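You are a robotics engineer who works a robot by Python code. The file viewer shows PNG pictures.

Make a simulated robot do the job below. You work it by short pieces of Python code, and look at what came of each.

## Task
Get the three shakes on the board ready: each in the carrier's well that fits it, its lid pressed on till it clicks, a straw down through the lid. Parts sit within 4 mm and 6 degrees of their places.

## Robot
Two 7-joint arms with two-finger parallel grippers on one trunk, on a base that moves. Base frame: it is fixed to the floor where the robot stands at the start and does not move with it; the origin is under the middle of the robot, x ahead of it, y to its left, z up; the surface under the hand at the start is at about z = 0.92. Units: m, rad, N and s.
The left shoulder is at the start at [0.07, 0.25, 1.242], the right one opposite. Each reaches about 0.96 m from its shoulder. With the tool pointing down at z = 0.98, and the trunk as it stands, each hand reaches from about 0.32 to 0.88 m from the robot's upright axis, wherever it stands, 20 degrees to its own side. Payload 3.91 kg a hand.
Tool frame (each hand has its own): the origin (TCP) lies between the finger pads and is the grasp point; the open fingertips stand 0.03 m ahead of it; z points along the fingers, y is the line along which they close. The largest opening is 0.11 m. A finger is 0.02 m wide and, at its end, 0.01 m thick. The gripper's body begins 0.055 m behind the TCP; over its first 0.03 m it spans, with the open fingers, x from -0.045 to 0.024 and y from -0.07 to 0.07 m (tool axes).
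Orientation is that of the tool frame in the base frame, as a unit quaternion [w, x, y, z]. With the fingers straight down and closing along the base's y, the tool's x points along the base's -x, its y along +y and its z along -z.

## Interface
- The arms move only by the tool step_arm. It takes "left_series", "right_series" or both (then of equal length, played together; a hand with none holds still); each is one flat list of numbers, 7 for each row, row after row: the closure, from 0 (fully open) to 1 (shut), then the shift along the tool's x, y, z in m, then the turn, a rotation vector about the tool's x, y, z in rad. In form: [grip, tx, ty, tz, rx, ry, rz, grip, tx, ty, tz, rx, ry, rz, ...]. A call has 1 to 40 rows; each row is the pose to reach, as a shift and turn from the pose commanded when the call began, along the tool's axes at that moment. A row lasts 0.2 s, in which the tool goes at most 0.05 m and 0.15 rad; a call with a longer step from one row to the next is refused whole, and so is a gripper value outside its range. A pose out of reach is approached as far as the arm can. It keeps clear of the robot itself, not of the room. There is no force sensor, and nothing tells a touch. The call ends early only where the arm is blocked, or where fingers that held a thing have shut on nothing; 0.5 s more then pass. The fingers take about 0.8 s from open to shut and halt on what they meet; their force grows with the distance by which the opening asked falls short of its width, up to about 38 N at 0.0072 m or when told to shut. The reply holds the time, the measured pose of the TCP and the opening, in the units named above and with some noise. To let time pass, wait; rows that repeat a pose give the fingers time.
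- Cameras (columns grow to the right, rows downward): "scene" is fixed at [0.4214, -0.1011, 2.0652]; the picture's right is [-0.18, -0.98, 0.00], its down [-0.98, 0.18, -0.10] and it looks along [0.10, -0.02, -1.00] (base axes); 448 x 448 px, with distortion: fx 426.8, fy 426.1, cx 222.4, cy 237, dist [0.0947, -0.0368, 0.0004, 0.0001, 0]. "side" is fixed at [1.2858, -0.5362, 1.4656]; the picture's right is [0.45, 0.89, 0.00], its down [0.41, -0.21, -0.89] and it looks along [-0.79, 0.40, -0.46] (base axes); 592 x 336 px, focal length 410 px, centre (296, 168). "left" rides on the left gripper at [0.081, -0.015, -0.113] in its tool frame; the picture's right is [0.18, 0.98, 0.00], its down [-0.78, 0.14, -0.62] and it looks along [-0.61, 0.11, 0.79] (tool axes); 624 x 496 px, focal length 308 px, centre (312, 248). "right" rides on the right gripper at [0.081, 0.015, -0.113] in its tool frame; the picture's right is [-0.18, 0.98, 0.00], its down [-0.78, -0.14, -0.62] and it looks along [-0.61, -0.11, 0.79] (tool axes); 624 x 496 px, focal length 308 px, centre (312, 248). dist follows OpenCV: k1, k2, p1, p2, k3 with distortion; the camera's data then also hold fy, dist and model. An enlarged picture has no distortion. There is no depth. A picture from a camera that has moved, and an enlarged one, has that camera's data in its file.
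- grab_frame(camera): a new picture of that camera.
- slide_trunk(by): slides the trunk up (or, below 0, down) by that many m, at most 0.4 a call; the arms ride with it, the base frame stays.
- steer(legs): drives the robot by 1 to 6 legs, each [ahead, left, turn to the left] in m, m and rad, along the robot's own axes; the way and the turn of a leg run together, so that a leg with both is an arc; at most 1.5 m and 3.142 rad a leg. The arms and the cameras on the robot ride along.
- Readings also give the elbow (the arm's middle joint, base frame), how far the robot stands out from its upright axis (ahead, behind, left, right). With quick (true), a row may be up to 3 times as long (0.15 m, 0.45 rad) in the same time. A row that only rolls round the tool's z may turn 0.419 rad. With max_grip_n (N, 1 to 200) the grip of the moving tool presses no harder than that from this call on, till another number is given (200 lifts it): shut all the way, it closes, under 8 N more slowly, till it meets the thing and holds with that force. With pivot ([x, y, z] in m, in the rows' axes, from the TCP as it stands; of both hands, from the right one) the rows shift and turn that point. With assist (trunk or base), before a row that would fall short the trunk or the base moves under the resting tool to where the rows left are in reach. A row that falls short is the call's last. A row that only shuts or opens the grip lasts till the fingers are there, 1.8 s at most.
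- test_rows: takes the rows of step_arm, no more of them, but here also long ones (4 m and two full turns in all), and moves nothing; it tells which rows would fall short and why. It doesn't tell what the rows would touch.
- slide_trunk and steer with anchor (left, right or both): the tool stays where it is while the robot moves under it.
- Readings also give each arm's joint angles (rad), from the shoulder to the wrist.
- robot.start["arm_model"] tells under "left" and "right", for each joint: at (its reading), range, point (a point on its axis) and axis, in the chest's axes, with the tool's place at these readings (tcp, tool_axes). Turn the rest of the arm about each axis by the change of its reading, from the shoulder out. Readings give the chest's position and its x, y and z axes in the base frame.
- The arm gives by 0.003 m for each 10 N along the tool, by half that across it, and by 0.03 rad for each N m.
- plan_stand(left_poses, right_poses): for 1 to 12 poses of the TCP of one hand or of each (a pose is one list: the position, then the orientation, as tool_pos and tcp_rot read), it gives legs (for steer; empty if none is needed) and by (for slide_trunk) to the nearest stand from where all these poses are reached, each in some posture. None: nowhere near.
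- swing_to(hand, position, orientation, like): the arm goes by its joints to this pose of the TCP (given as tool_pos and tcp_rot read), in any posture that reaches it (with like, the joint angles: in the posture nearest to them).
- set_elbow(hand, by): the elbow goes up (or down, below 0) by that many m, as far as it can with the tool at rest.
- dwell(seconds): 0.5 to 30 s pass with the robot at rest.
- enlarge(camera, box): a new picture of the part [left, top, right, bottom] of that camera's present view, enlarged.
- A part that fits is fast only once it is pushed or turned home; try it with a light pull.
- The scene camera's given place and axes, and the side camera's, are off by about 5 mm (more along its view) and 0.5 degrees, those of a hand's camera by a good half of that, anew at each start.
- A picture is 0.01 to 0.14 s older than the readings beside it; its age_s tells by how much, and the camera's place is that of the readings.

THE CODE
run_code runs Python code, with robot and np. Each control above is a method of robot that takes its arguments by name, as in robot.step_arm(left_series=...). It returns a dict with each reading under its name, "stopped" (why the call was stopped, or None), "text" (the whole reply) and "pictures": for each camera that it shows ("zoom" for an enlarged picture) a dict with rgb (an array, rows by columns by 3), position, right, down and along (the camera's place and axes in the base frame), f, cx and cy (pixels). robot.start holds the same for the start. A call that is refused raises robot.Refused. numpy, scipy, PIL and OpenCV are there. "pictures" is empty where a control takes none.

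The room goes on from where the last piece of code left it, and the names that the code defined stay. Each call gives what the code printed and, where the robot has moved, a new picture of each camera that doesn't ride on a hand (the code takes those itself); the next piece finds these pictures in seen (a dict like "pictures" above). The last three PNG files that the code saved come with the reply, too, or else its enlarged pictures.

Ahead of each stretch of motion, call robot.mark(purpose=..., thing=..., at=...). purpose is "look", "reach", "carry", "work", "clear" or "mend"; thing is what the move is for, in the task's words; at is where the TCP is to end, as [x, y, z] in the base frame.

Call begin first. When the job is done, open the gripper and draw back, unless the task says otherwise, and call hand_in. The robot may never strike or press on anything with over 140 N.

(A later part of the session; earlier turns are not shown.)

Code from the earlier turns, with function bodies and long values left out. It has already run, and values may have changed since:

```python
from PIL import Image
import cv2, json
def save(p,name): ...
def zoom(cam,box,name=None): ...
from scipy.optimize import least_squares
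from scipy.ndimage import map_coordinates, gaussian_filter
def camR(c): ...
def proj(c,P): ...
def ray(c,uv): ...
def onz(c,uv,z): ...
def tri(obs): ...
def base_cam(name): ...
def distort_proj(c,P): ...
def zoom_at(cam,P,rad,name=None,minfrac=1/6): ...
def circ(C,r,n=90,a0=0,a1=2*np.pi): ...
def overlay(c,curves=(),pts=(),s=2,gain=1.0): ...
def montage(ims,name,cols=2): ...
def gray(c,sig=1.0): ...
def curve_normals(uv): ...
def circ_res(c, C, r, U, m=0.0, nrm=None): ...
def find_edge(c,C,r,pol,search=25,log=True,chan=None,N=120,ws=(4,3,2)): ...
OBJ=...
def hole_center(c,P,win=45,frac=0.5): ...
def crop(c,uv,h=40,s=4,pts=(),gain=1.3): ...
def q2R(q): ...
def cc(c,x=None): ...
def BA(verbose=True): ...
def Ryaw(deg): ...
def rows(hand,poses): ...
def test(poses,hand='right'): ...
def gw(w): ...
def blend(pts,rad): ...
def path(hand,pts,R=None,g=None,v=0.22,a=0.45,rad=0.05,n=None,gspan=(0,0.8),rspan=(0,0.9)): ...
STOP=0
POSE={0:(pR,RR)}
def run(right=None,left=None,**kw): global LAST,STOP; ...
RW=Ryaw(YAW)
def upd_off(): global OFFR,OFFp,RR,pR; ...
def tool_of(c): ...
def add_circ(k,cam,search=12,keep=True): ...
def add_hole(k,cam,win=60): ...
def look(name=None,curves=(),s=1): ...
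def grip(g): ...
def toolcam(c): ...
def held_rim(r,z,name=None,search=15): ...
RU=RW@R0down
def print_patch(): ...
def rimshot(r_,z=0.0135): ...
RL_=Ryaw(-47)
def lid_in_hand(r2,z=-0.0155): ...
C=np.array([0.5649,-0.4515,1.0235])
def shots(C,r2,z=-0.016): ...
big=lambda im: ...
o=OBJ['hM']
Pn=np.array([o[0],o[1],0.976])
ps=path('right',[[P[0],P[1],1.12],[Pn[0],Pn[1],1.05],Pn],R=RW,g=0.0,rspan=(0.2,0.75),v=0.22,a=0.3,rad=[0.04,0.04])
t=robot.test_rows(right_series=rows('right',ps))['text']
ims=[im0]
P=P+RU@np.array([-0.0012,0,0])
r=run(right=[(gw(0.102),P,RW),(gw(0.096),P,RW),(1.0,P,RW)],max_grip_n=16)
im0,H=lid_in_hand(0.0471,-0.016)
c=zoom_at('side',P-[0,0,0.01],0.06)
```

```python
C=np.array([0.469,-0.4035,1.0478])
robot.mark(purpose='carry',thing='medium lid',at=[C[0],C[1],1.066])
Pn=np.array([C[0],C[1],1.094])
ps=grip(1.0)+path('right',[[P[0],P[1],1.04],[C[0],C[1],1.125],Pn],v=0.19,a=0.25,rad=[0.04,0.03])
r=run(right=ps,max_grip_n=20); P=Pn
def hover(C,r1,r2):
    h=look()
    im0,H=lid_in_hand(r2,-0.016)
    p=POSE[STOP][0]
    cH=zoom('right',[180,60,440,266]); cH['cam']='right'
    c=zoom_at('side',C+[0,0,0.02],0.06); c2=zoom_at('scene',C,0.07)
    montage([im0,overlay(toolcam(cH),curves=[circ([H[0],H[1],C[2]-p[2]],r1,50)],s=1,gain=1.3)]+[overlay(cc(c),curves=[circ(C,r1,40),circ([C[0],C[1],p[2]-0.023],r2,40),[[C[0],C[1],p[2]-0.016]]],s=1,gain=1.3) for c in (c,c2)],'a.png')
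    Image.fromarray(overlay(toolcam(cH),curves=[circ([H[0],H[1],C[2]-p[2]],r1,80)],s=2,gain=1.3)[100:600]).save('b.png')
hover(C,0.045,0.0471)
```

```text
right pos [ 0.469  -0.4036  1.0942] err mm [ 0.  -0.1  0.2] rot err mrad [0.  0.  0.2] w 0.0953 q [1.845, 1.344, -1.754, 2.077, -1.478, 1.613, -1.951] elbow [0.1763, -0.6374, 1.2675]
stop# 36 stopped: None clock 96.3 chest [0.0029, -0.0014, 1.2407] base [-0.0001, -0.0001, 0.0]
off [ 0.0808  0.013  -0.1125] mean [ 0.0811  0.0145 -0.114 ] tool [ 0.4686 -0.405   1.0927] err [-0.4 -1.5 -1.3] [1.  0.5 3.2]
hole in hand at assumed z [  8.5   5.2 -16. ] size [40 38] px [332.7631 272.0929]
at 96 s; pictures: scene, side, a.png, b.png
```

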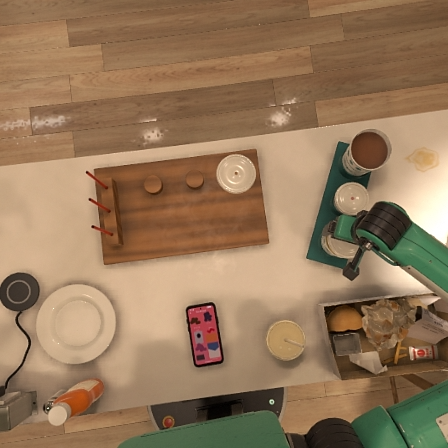

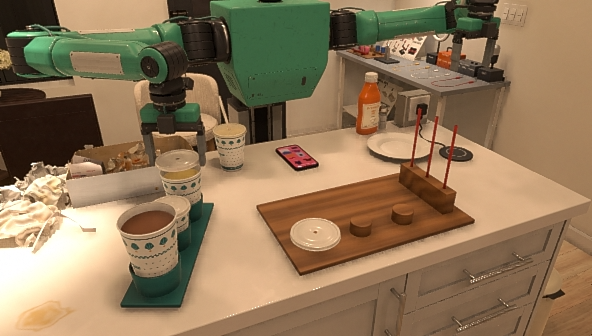

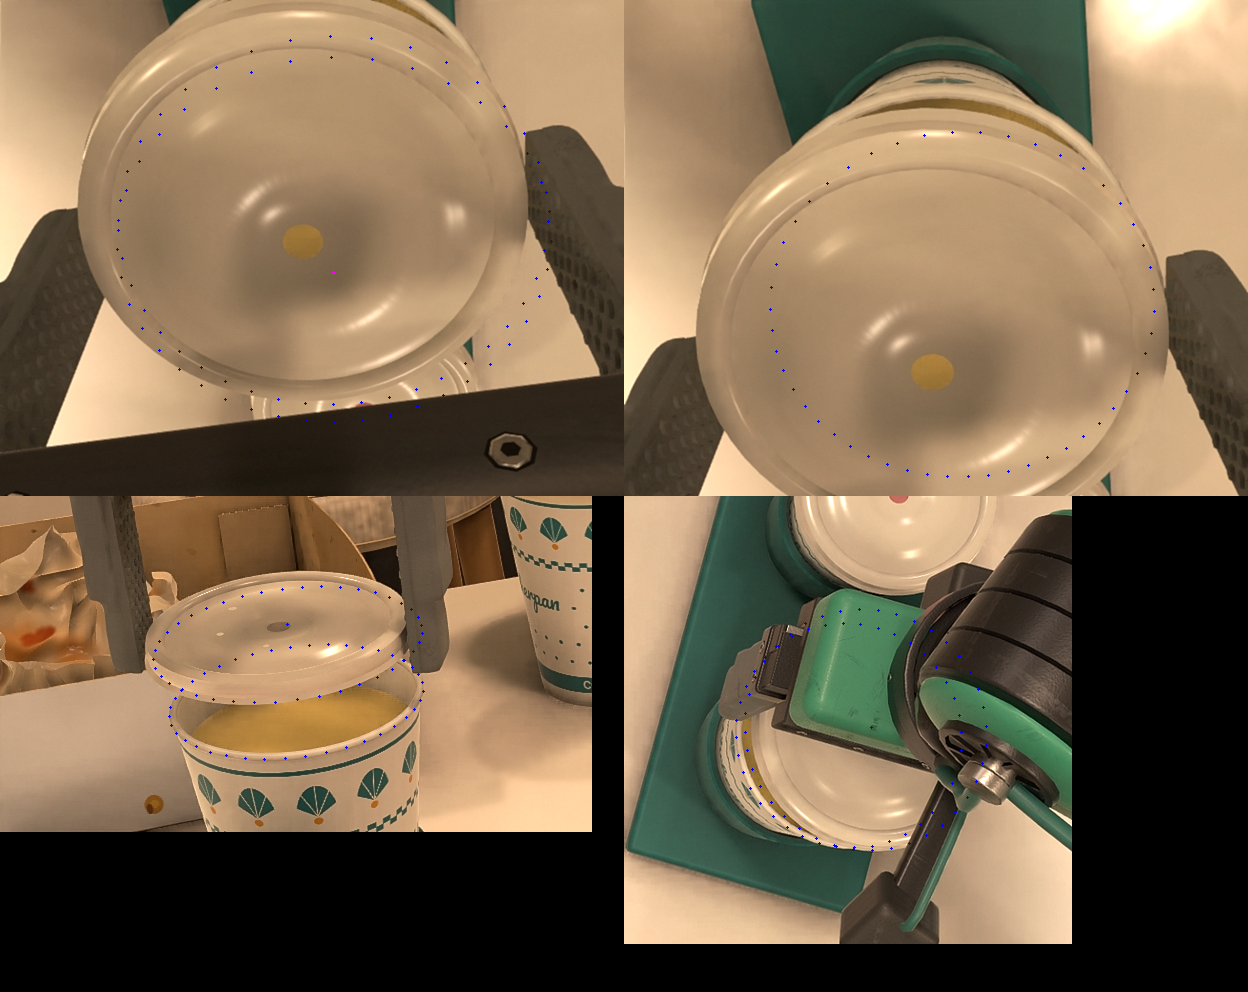

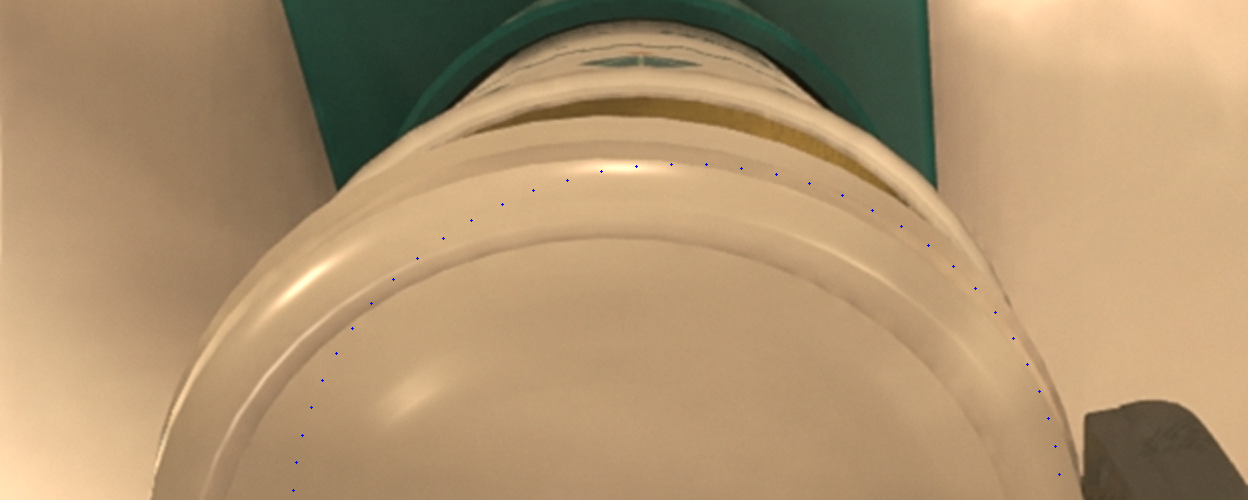

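```python
def hole_center(c,P,win=45,frac=0.5):
    u,v=proj(c,P)[0]; rgb=c['rgb'].astype(float)
    u0,v0=max(0,int(u)-win),max(0,int(v)-win); w=gaussian_filter(rgb[v0:int(v)+win,u0:int(u)+win],(0.7,0.7,0))
    ch=w/w.sum(2,keepdims=True); d=np.linalg.norm(ch-np.median(ch.reshape(-1,3),0),axis=2)
    m=(d>np.percentile(d,99.3)*frac).astype(np.uint8)
    n,lab,st,cen=cv2.connectedComponentsWithStats(m)
    cand=[i for i in range(1,n) if st[i,0]>0 and st[i,1]>0 and st[i,0]+st[i,2]<m.shape[1] and st[i,1]+st[i,3]<m.shape[0]]
    i=max(cand,key=lambda i:st[i,4]); return cen[i]+[u0,v0],st[i]
im0,H=lid_in_hand(0.0471,-0.016)
cH=zoom('right',[180,60,440,266]); cH['cam']='right'; ct=toolcam(cH)
U=(np.array([(161,435),(185,367),(335,195),(380,156),(420,127),(640,80),(860,127),(900,156),(934,186),(1008,300),(1050,385)])+[0,100]+.5)/2-.5
for zf in (None,-0.0465):
    f=least_squares(lambda y:circ_res(ct,np.array([y[0],y[1],y[2] if zf is None else zf]),0.045-0.0013,U,0.0013),[0,0,-0.046],x_scale=.001); print(f.x*1000,np.round(f.fun,1))
Image.fromarray(overlay(ct,curves=[circ([f.x[0],f.x[1],-0.0465],.045,80),circ(H+[0,0,-0.007],.0471,80)],s=2,gain=1.3)[100:700]).save('b.png')
```

```text
hole in hand at assumed z [ -0.3   0.2 -16. ] size [40 34] px [302.5628 241.2447]
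[ -5.0049   1.7082 -22.8691] [ 6.1  2.4 -8.5 -5.  -1.2  1.2  7.4  5.3  3.5 -6.2 -4.9]
[ -1.9509   0.615  -46.    ] [31.2 21.7 -8.1 -8.5 -7.3 -9.2  4.2  5.1  6.5  7.8 17.6]
at 96 s; pictures: b.png
```

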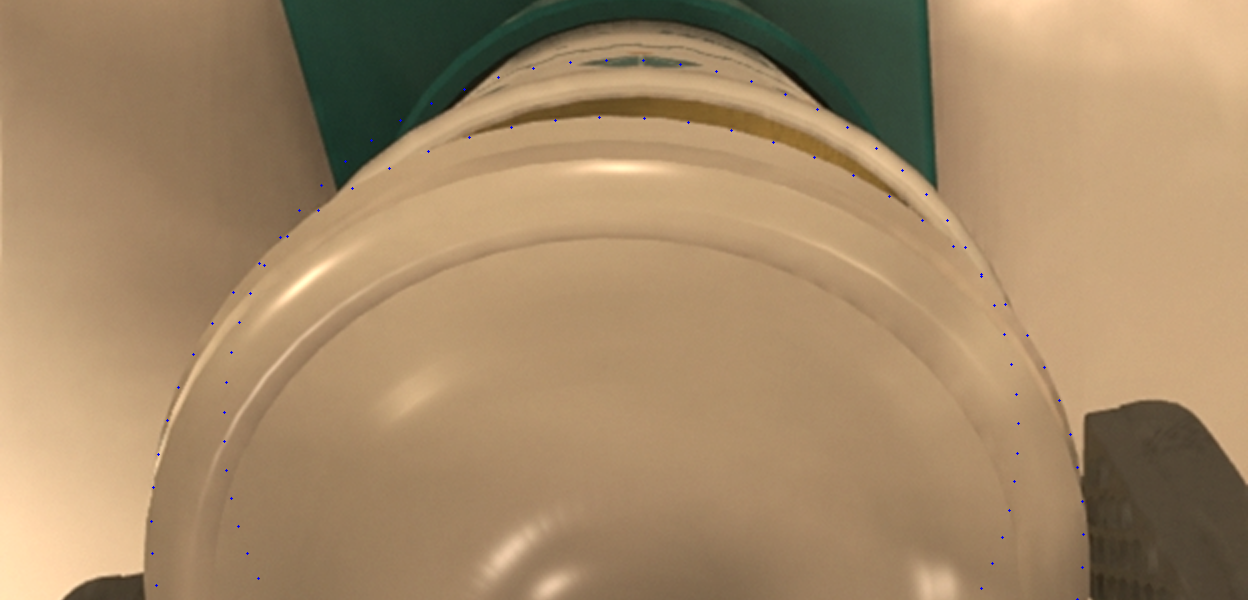

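```python
U=(np.array([(345,187),(380,156),(420,127),(640,80),(860,127),(900,156),(934,186)])+[0,100]+.5)/2-.5
f=least_squares(lambda y:circ_res(ct,np.array([y[0],y[1],-0.0465]),0.045-0.0013,U,0.0013),[0,0],x_scale=.001); print(f.x*1000,np.round(f.fun,1))
Image.fromarray(overlay(ct,curves=[circ([f.x[0],f.x[1],-0.0465],.045,80)],s=2,gain=1.3)[100:700]).save('b.png')
c=cc(zoom_at('side',C+[0,0,0.02],0.06)); 
for z in (1.077,1.078,1.079): print(RU.T@(onz(c,(277,626.5-496),z)-C)*1000)
```

```text
[-0.9238  2.614 ] [ 1.3  1.   1.4 -5.9  1.4  1.   1.3]
[-0.5876 -3.7794 29.2   ]
[ 1.4568 -3.1262 30.2   ]
[ 3.5011 -2.473  31.2   ]
at 96 s; pictures: b.png
```

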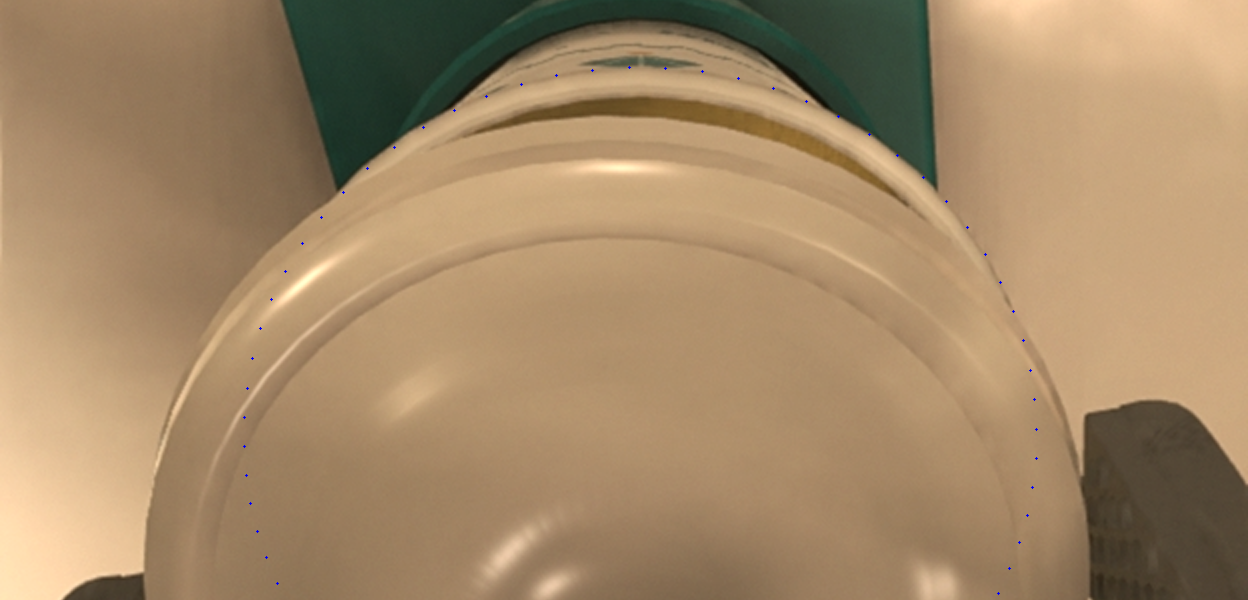

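```python
d=RU@np.array([-0.001,0.0025,0])
Pn=np.array([P[0],P[1],1.068])+d
r=run(right=path('right',[Pn+[0,0,0.014],Pn],v=0.035,a=0.08,rad=0.006)); P=Pn
ims,H,c,c2=shots(C,0.0471)
montage(ims,'a.png')
```

```text
right pos [ 0.4693 -0.4013  1.068 ] err mm [ 0.1 -0.5  0. ] rot err mrad [0.5 1.9 0.2] w 0.0953 q [1.796, 1.339, -1.773, 2.084, -1.518, 1.559, -1.941] elbow [0.179, -0.637, 1.2613]
stop# 37 stopped: None clock 97.8 chest [0.003, -0.0016, 1.2407] base [-0.0001, -0.0001, 0.0]
off [ 0.0806  0.0149 -0.1143] mean [ 0.0811  0.0145 -0.114 ] tool [ 0.4699 -0.4012  1.0683] err [ 0.7 -0.4  0.3] [0.2 2.8 0.8]
hole in hand at assumed z [ -0.3   0.2 -16. ] size [40 35] px [302.4972 241.1165]
at 98 s; pictures: scene, side, a.png
```

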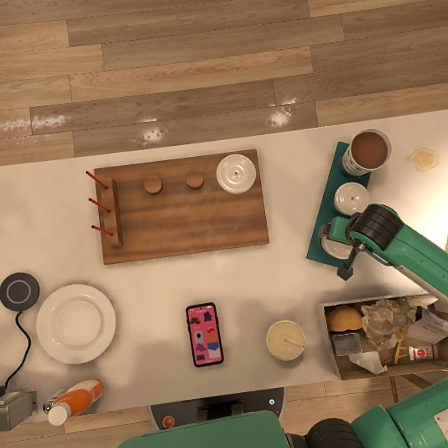

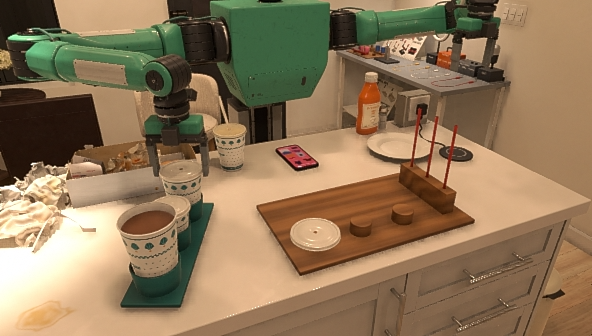

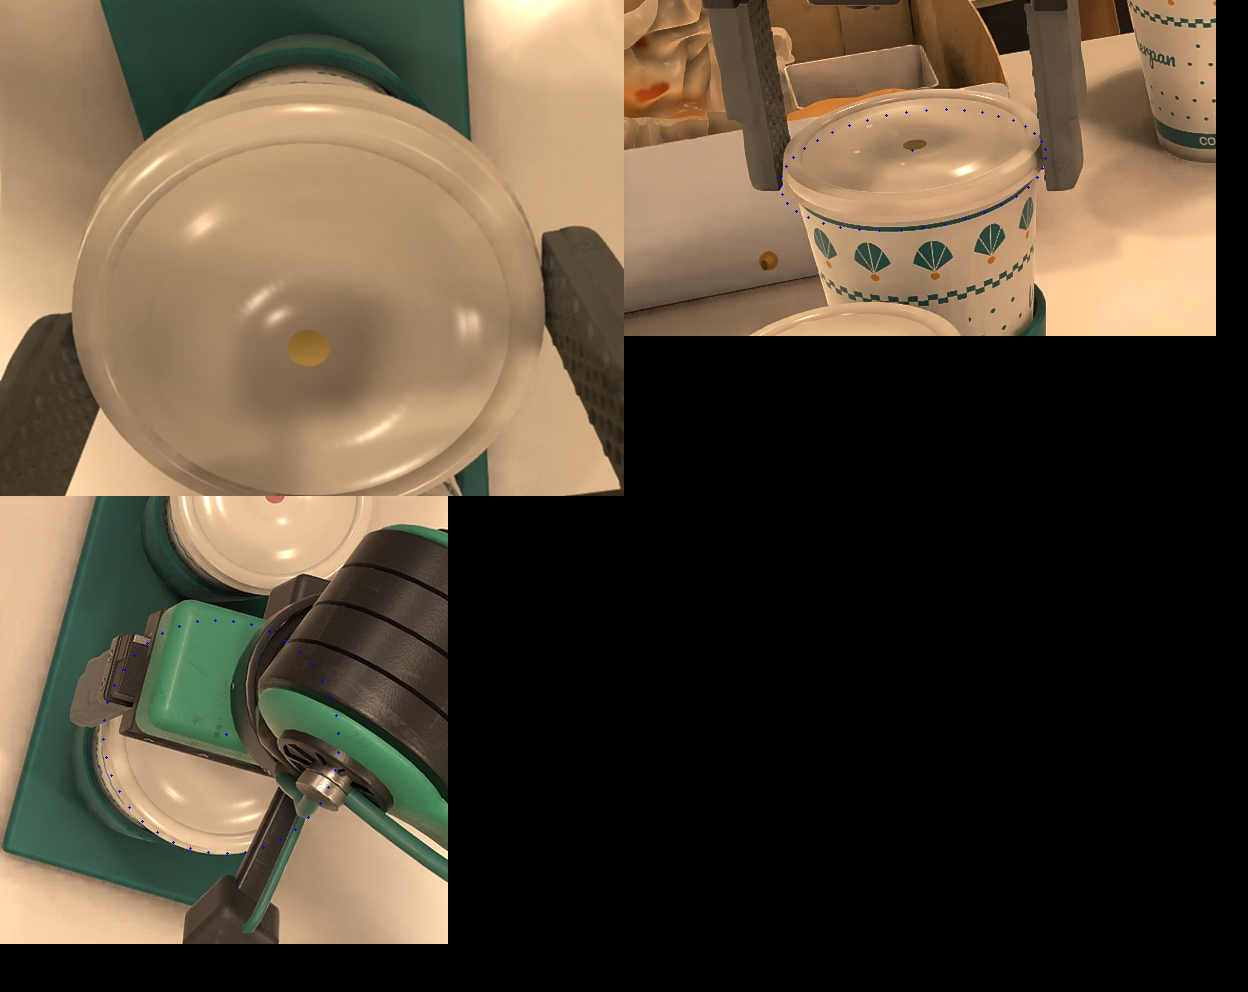

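```python
prev0=ims
Pp=np.array([P[0],P[1]-0.0007,1.058])
robot.mark(purpose='work',thing='medium lid',at=Pp.tolist())
r=run(right=path('right',[Pp],v=0.012,a=0.05),max_grip_n=25)
prev,H,c,c2=shots(C,0.0471)
zs=r['right_tool_pos'][2]
Pu=np.array([P[0],P[1]-0.0005,zs+0.005])
r=run(right=path('right',[Pu],v=0.02,a=0.06))
ims,H,c,c2=shots(C,0.0471)
big=lambda im:cv2.resize(im[60:336,140:450],None,fx=1.5,fy=1.5,interpolation=cv2.INTER_CUBIC)
montage([big(prev0[1]),big(prev[1]),big(ims[1])],'a.png',3)
```

```text
right pos [ 0.4686 -0.4015  1.0627] err mm [-0.6  0.   4.7] rot err mrad [-6.2 -8.8  2.6] w 0.0951 q [1.784, 1.342, -1.775, 2.086, -1.538, 1.546, -1.944] elbow [0.1776, -0.6351, 1.2618]
stop# 38 stopped: None clock 99.2 chest [0.0024, 0.0002, 1.2409] base [-0.0001, -0.0001, 0.0]
off [ 0.0814  0.0145 -0.1137] mean [ 0.0811  0.0145 -0.114 ] tool [ 0.4683 -0.4014  1.0624] err [-0.9  0.1  4.4] [-6.1 -7.9  4.8]
hole in hand at assumed z [  1.6  -0.1 -16. ] size [41 34] px [303.8047 250.2558]
right pos [ 0.4701 -0.4015  1.0663] err mm [ 0.9 -0.2 -1.4] rot err mrad [-5.7 -6.9  0.2] w 0.095 q [1.785, 1.342, -1.768, 2.089, -1.532, 1.555, -1.937] elbow [0.1776, -0.6351, 1.2618]
stop# 39 stopped: None clock 100.4 chest [0.0038, -0.0003, 1.2416] base [-0.0001, -0.0001, 0.0]
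off [ 0.0825  0.0143 -0.1132] mean [ 0.0811  0.0145 -0.114 ] tool [ 0.4688 -0.4011  1.0655] err [-0.4  0.2 -2.2] [-4.3 -6.  -0. ]
hole in hand at assumed z [  1.6  -0.2 -16. ] size [40 34] px [302.523  249.5875]
at 100 s; pictures: scene, side, a.png
```

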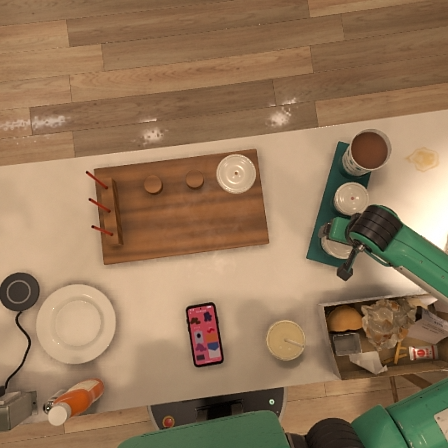

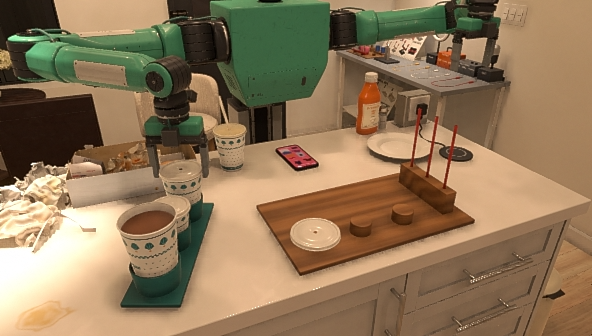

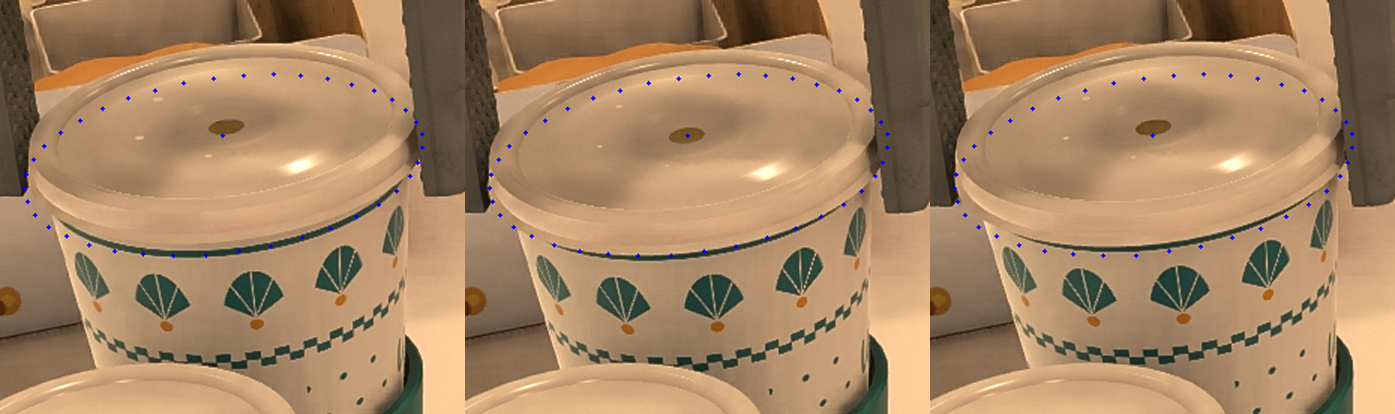

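```python
P=np.array([P[0]-0.0003,P[1]-0.0005,1.064])
robot.mark(purpose='clear',thing='medium lid',at=P.tolist())
r=run(right=path('right',[P],v=0.02,a=0.08)+[(0.0,P,RW)])
o=OBJ['hL']; Pn=np.array([o[0]-0.0008,o[1]+0.0005,1.0])
robot.mark(purpose='reach',thing='large lid',at=[float(o[0]),float(o[1]),0.976])
ps=path('right',[[P[0],P[1],1.125],[Pn[0],Pn[1],1.07],Pn],v=0.22,a=0.3,rad=[0.035,0.04])
r=run(right=ps); P=Pn
h=look()
im0,H=lid_in_hand(0.0523,0.9605-r['right_tool_pos'][2])
ims=[im0]
c=zoom_at('side',P-[0,0,0.03],0.06); ims.append(overlay(c,s=1,gain=1.3))
for k in ('chocW','yelW'): 
    c=zoom_at('scene',OBJ[k][:3],0.07); ims.append(overlay(cc(c),curves=[circ(OBJ[k][:3],OBJ[k][3],50),[OBJ[k][:3]]],s=1))
montage(ims,'a.png')
add_circ('chocW','scene',keep=False);add_circ('chocW','side',keep=False)
```

```text
right pos [ 0.4695 -0.3999  1.0626] err mm [ 0.6  1.4 -1.4] rot err mrad [ 1.5 -2.4  2.6] w 0.1102 q [1.78, 1.342, -1.768, 2.087, -1.531, 1.546, -1.939] elbow [0.1783, -0.6344, 1.2576]
stop# 40 stopped: None clock 101.5 chest [0.0036, 0.0002, 1.2418] base [-0.0001, -0.0001, 0.0]
right pos [ 0.6934 -0.189   1.0007] err mm [ 0.8 -1.2  0.7] rot err mrad [ 1.5 -2.4  2.6] w 0.1102 q [1.623, 0.543, -1.784, 1.367, -1.492, 1.393, -1.868] elbow [0.4225, -0.4418, 1.256]
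stop# 41 stopped: None clock 105.5 chest [0.0046, 0.0015, 1.2399] base [-0.0001, -0.0001, 0.0]
off [ 0.0836  0.0161 -0.1143] mean [ 0.0812  0.0145 -0.114 ] tool [ 0.6919 -0.1866  1.0009] err [-0.6  1.3  0.9] [ 3.3 -3.3  1.3]
hole in hand at assumed z [ -0.5  -0.  -40.2] size [34 31] px [303.4958 239.018 ]
chocW scene 67 [ 0.6642 -0.4992  0.0487]
chocW side 95 [ 0.6672 -0.5008  0.0478]
at 106 s; pictures: scene, side, a.png
```

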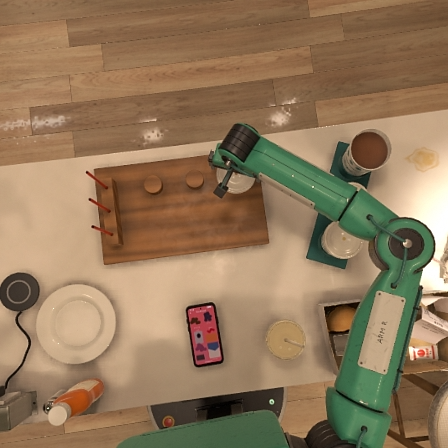

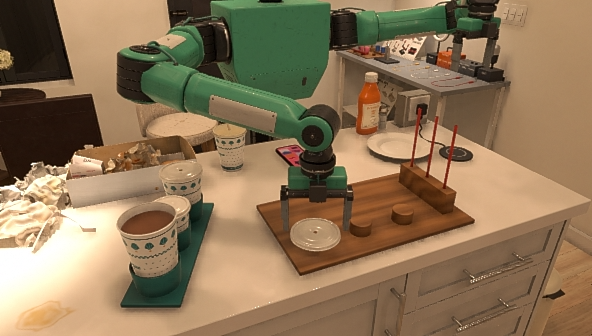

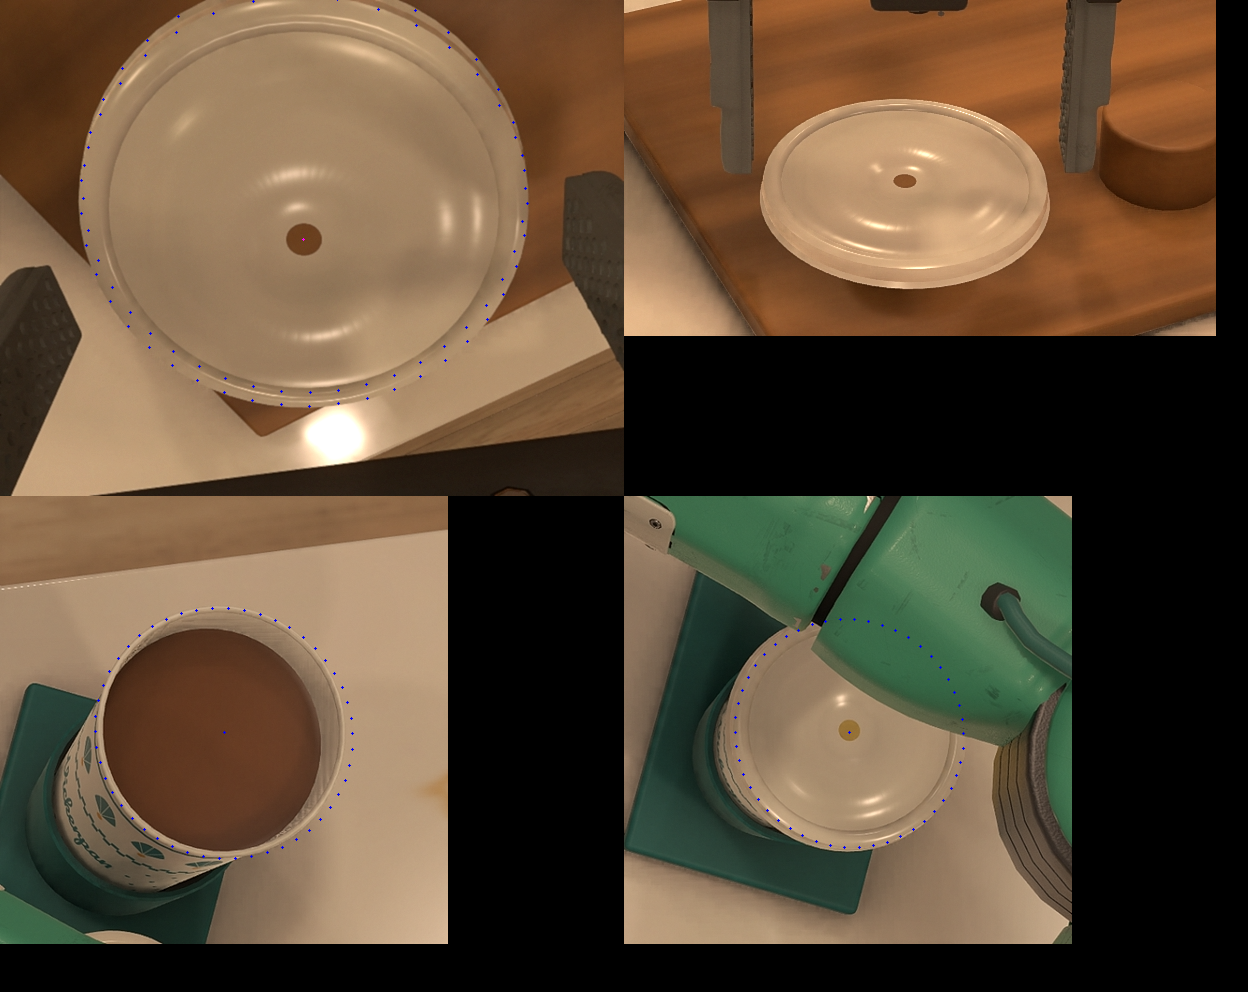

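```python
P=np.array([P[0],P[1],0.976])+RU@np.array([-0.0002,-0.0002,0])
r=run(right=path('right',[P],v=0.04,a=0.1)+[(0.0,P,RW),(1.0,P,RW)],max_grip_n=16)
h=look()
im0,H=lid_in_hand(0.0523,-0.016)
c=zoom_at('side',P-[0,0,0.01],0.06)
montage([im0,overlay(c,s=1,gain=1.4)],'a.png')
```

```text
right pos [ 0.6927 -0.1877  0.9767] err mm [0.4 0.2 0.7] rot err mrad [-0.5 -1.9  2.6] w 0.1065 q [1.588, 0.536, -1.792, 1.351, -1.513, 1.361, -1.871] elbow [0.4249, -0.4375, 1.2395]
stop# 42 stopped: None clock 107.4 chest [0.0046, 0.0016, 1.2399] base [-0.0001, -0.0001, 0.0]
off [ 0.0802  0.0139 -0.1132] mean [ 0.0812  0.0145 -0.114 ] tool [ 0.6933 -0.1887  0.9759] err [ 1.  -0.7 -0.1] [-0.2 -1.7  0.9]
hole in hand at assumed z [ -0.6   0.2 -16. ] size [35 30] px [304.0236 240.3176]
at 107 s; pictures: scene, side, a.png
```

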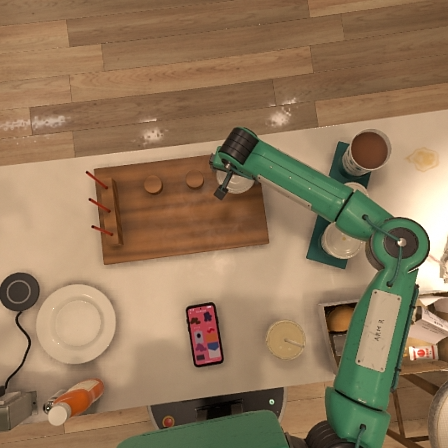

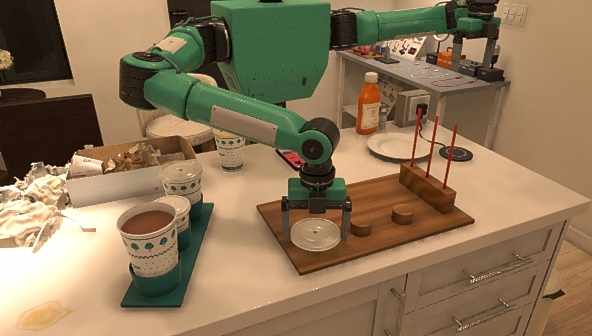

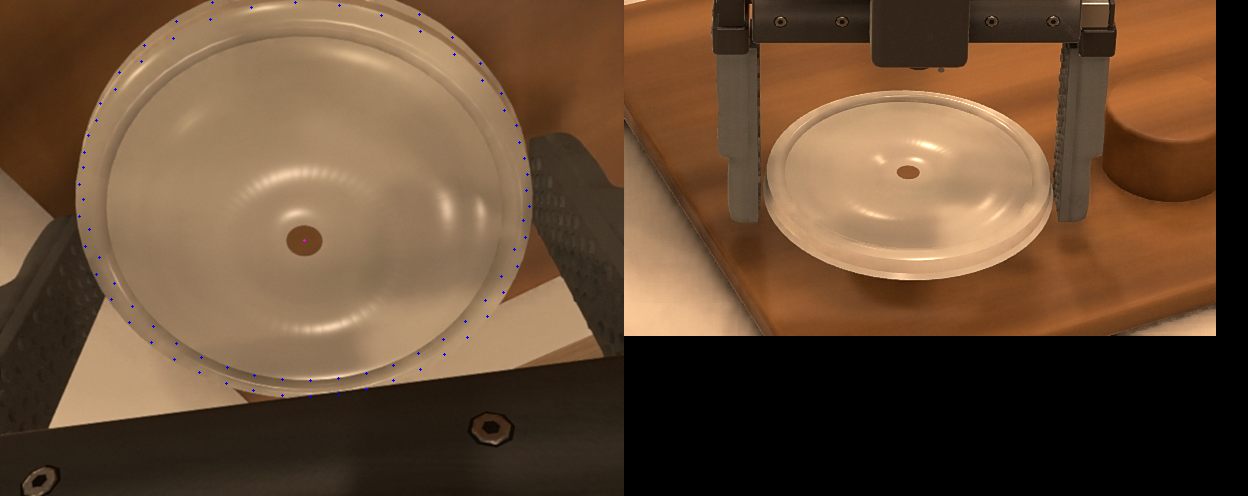

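```python
C=np.array([0.665,-0.4999,1.073])
robot.mark(purpose='carry',thing='large lid',at=[C[0],C[1],1.09])
Pn=np.array([C[0],C[1]+0.001,1.119])
ps=path('right',[[P[0],P[1],1.06],[0.677,-0.37,1.14],[Pn[0],Pn[1],1.145],Pn],v=0.19,a=0.25,rad=[0.05,0.05,0.025])
r=run(right=ps,max_grip_n=20); P=Pn
hover(C,0.0502,0.0523)
```

```text
right pos [ 0.6651 -0.4996  1.1167] err mm [ 0.1 -0.7 -2.3] rot err mrad [0.  0.  2.6] w 0.1064 q [1.792, 0.998, -1.744, 1.267, -1.463, 1.616, -2.419] elbow [0.2966, -0.5771, 1.2895]
stop# 43 stopped: None clock 111.4 chest [0.0038, 0.0001, 1.2414] base [-0.0001, -0.0001, 0.0]
off [ 0.081   0.0154 -0.1157] mean [ 0.0812  0.0145 -0.114 ] tool [ 0.6656 -0.4989  1.1184] err [ 0.6 -0.  -0.6] [ 0.  -0.1  1.6]
hole in hand at assumed z [ -0.6   0.2 -16. ] size [35 29] px [304.0542 240.3102]
at 111 s; pictures: scene, side, a.png, b.png
```

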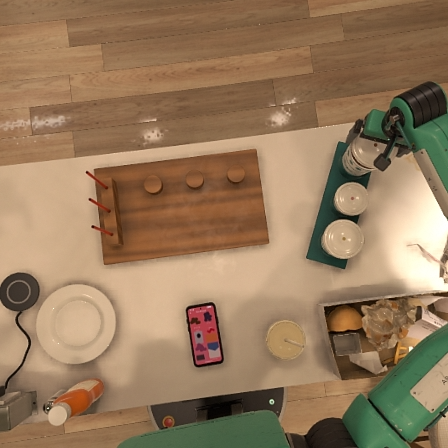

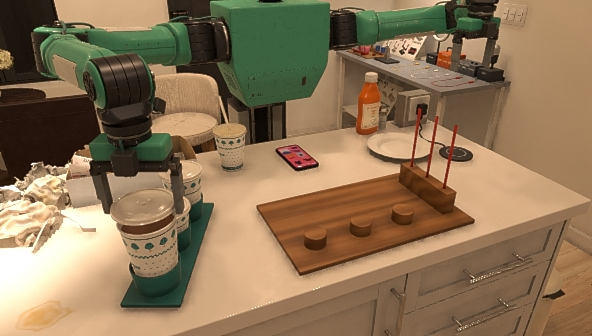

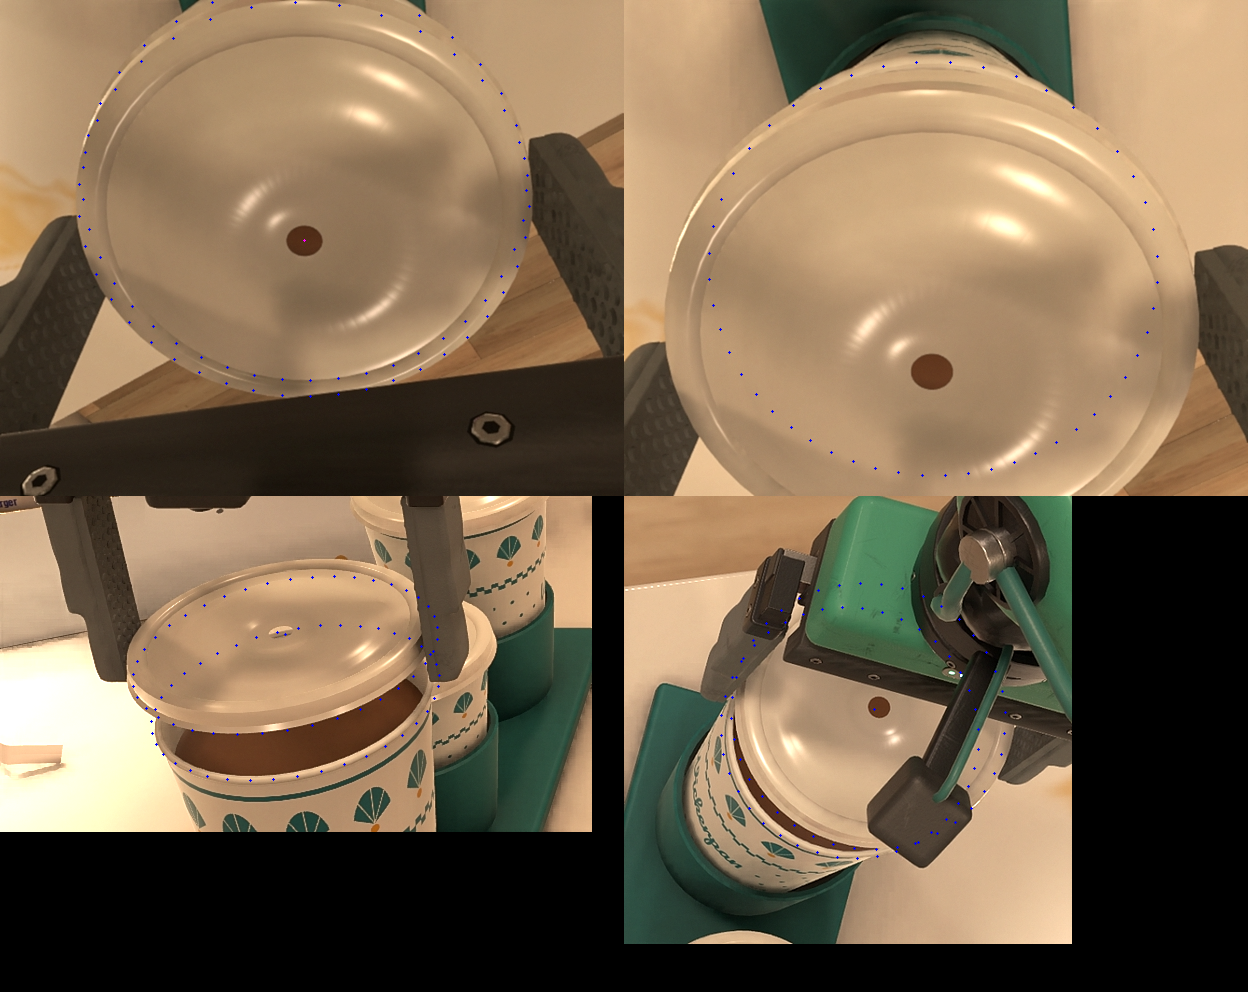

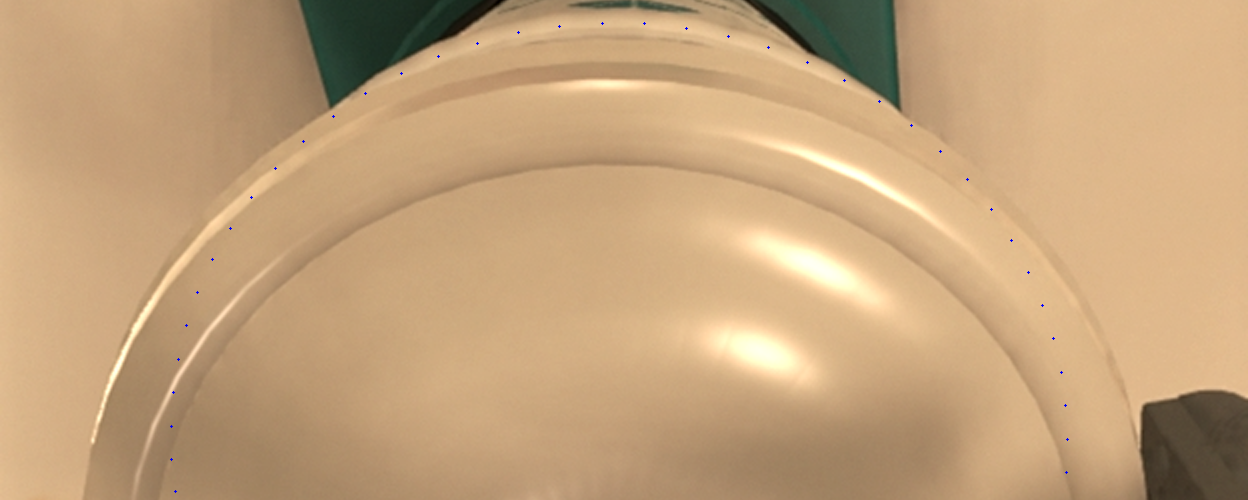

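```python
c=cc(zoom_at('side',C+[0,0,0.02],0.06)); c2=cc(zoom_at('scene',C,0.07))
X,res=tri([(c,(281,135.5)),(c2,(255,211))]); print(X,res,RU.T@(X-C)*1000)
# where the cup's centre lies, from the rim's left and right ends in the side view
print(proj(c,circ(C,0.0485))[:,0].min(),proj(c,circ(C,0.0485))[:,0].max())
Image.fromarray(overlay(c,curves=[circ(C,0.0485,60)],s=3,gain=1.3)[150:1000,330:1430]).save('b.png')
```

```text
[ 0.6653 -0.5012  1.1021] [0. 0.] [ 0.8405 -1.0558 29.0927]
156.0037047707831 434.2065701472899
at 111 s; pictures: b.png
```

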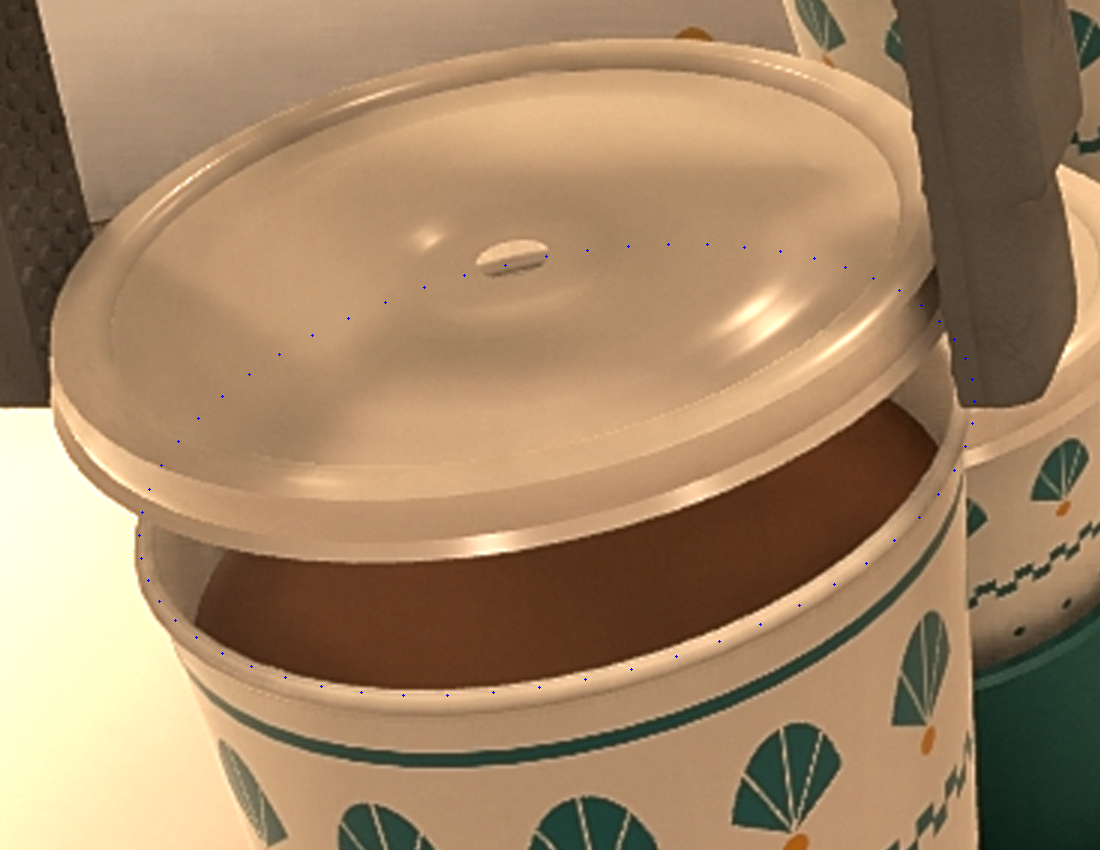

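```python
Pn=np.array([P[0],P[1],1.094])+RU@np.array([-0.0007,0.0005,0])
r=run(right=path('right',[Pn+[0,0,0.014],Pn],v=0.035,a=0.08,rad=0.006)); P=Pn
ims,H,c,c2=shots(C,0.0523)
montage(ims,'a.png')
```

```text
right pos [ 0.664  -0.4979  1.0924] err mm [-0.6  0.2 -1.6] rot err mrad [0.  0.  2.6] w 0.1064 q [1.754, 1.004, -1.745, 1.281, -1.473, 1.576, -2.412] elbow [0.2974, -0.5768, 1.2839]
stop# 44 stopped: None clock 112.9 chest [0.0038, 0.0001, 1.2414] base [-0.0001, -0.0001, 0.0]
off [ 0.08    0.0148 -0.1153] mean [ 0.0811  0.0146 -0.1141] tool [ 0.6651 -0.4982  1.0936] err [ 0.5 -0.1 -0.4] [-0.8  0.4  1.8]
hole in hand at assumed z [ -0.5   0.2 -16. ] size [35 30] px [303.9312 241.5138]
at 113 s; pictures: scene, side, a.png
```

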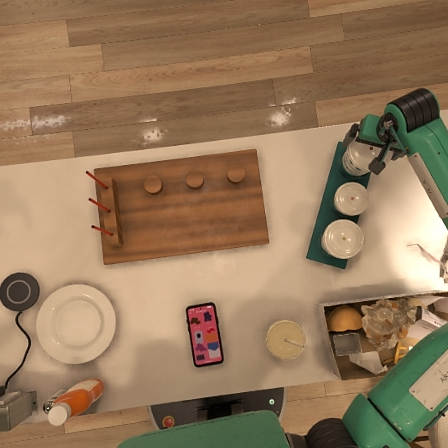

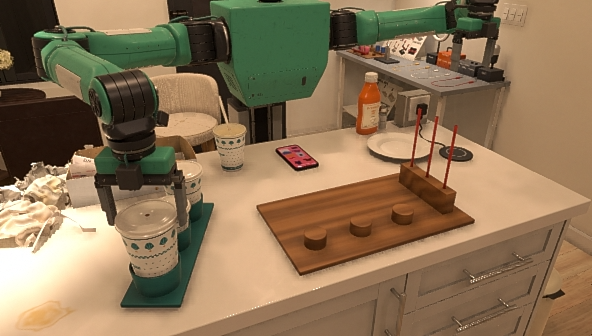

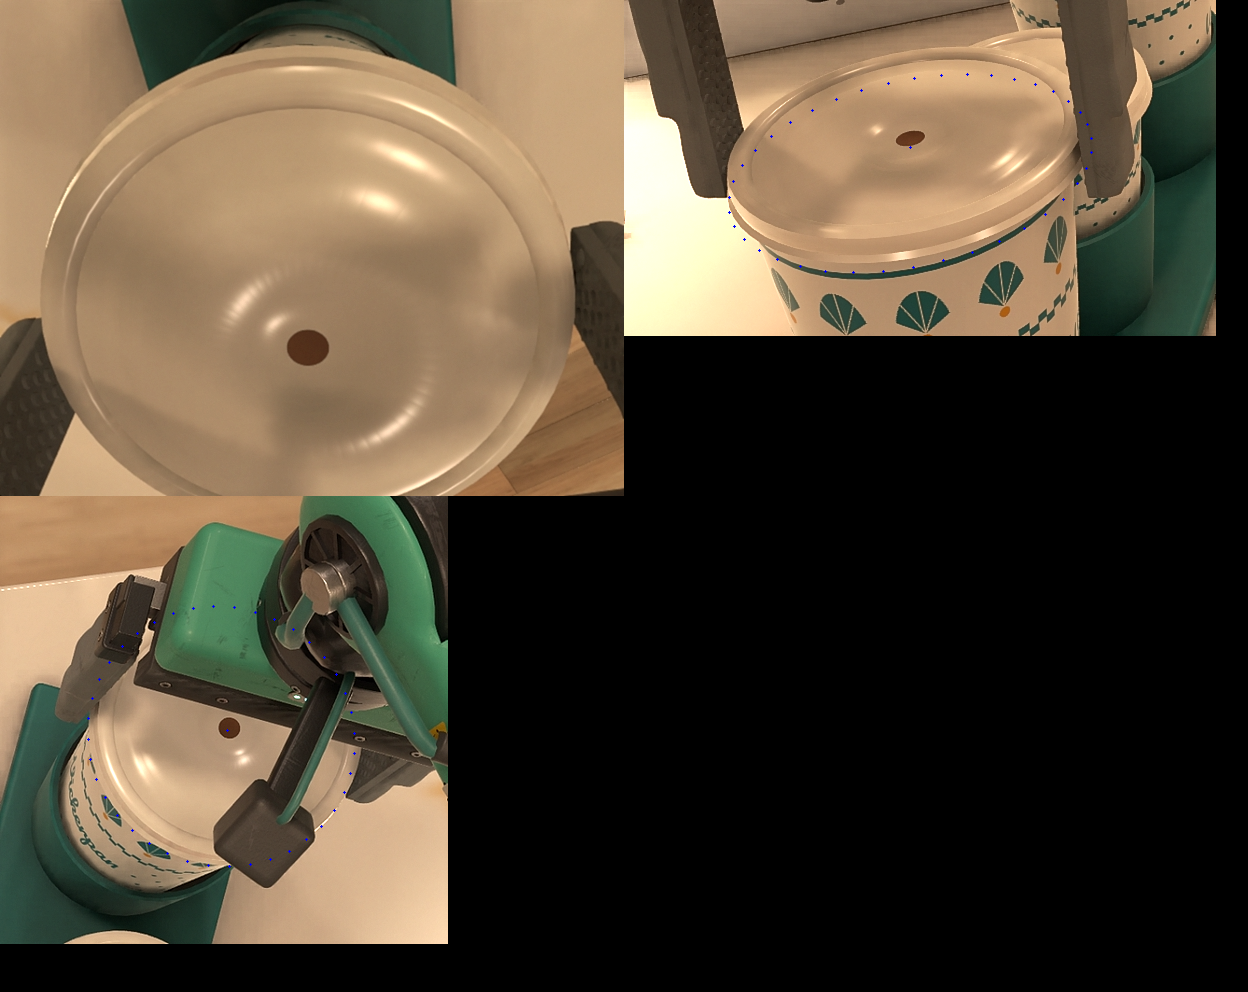

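```python
prev0=ims
Pp=np.array([P[0],P[1]-0.0005,1.0835])
robot.mark(purpose='work',thing='large lid',at=Pp.tolist())
r=run(right=path('right',[Pp],v=0.012,a=0.05),max_grip_n=25)
prev,H,c,c2=shots(C,0.0523)
zs=r['right_tool_pos'][2]
montage([prev0[1],prev[1],prev0[0],prev[0]],'a.png',2)
```

```text
right pos [ 0.6654 -0.4975  1.0885] err mm [0.8 1.1 5. ] rot err mrad [-2.9 -3.4  0.7] w 0.1063 q [1.745, 1.0, -1.745, 1.276, -1.478, 1.567, -2.414] elbow [0.299, -0.5743, 1.2792]
stop# 45 stopped: None clock 114.4 chest [0.0028, 0.001, 1.2395] base [-0.0001, -0.0001, 0.0]
off [ 0.0814  0.0141 -0.114 ] mean [ 0.0811  0.0146 -0.1141] tool [ 0.665  -0.4978  1.0884] err [0.4 0.9 4.9] [-6.1 -2.6  1.1]
hole in hand at assumed z [ -0.    0.1 -16. ] size [35 29] px [302.8926 243.2385]
at 114 s; pictures: scene, side, a.png
```

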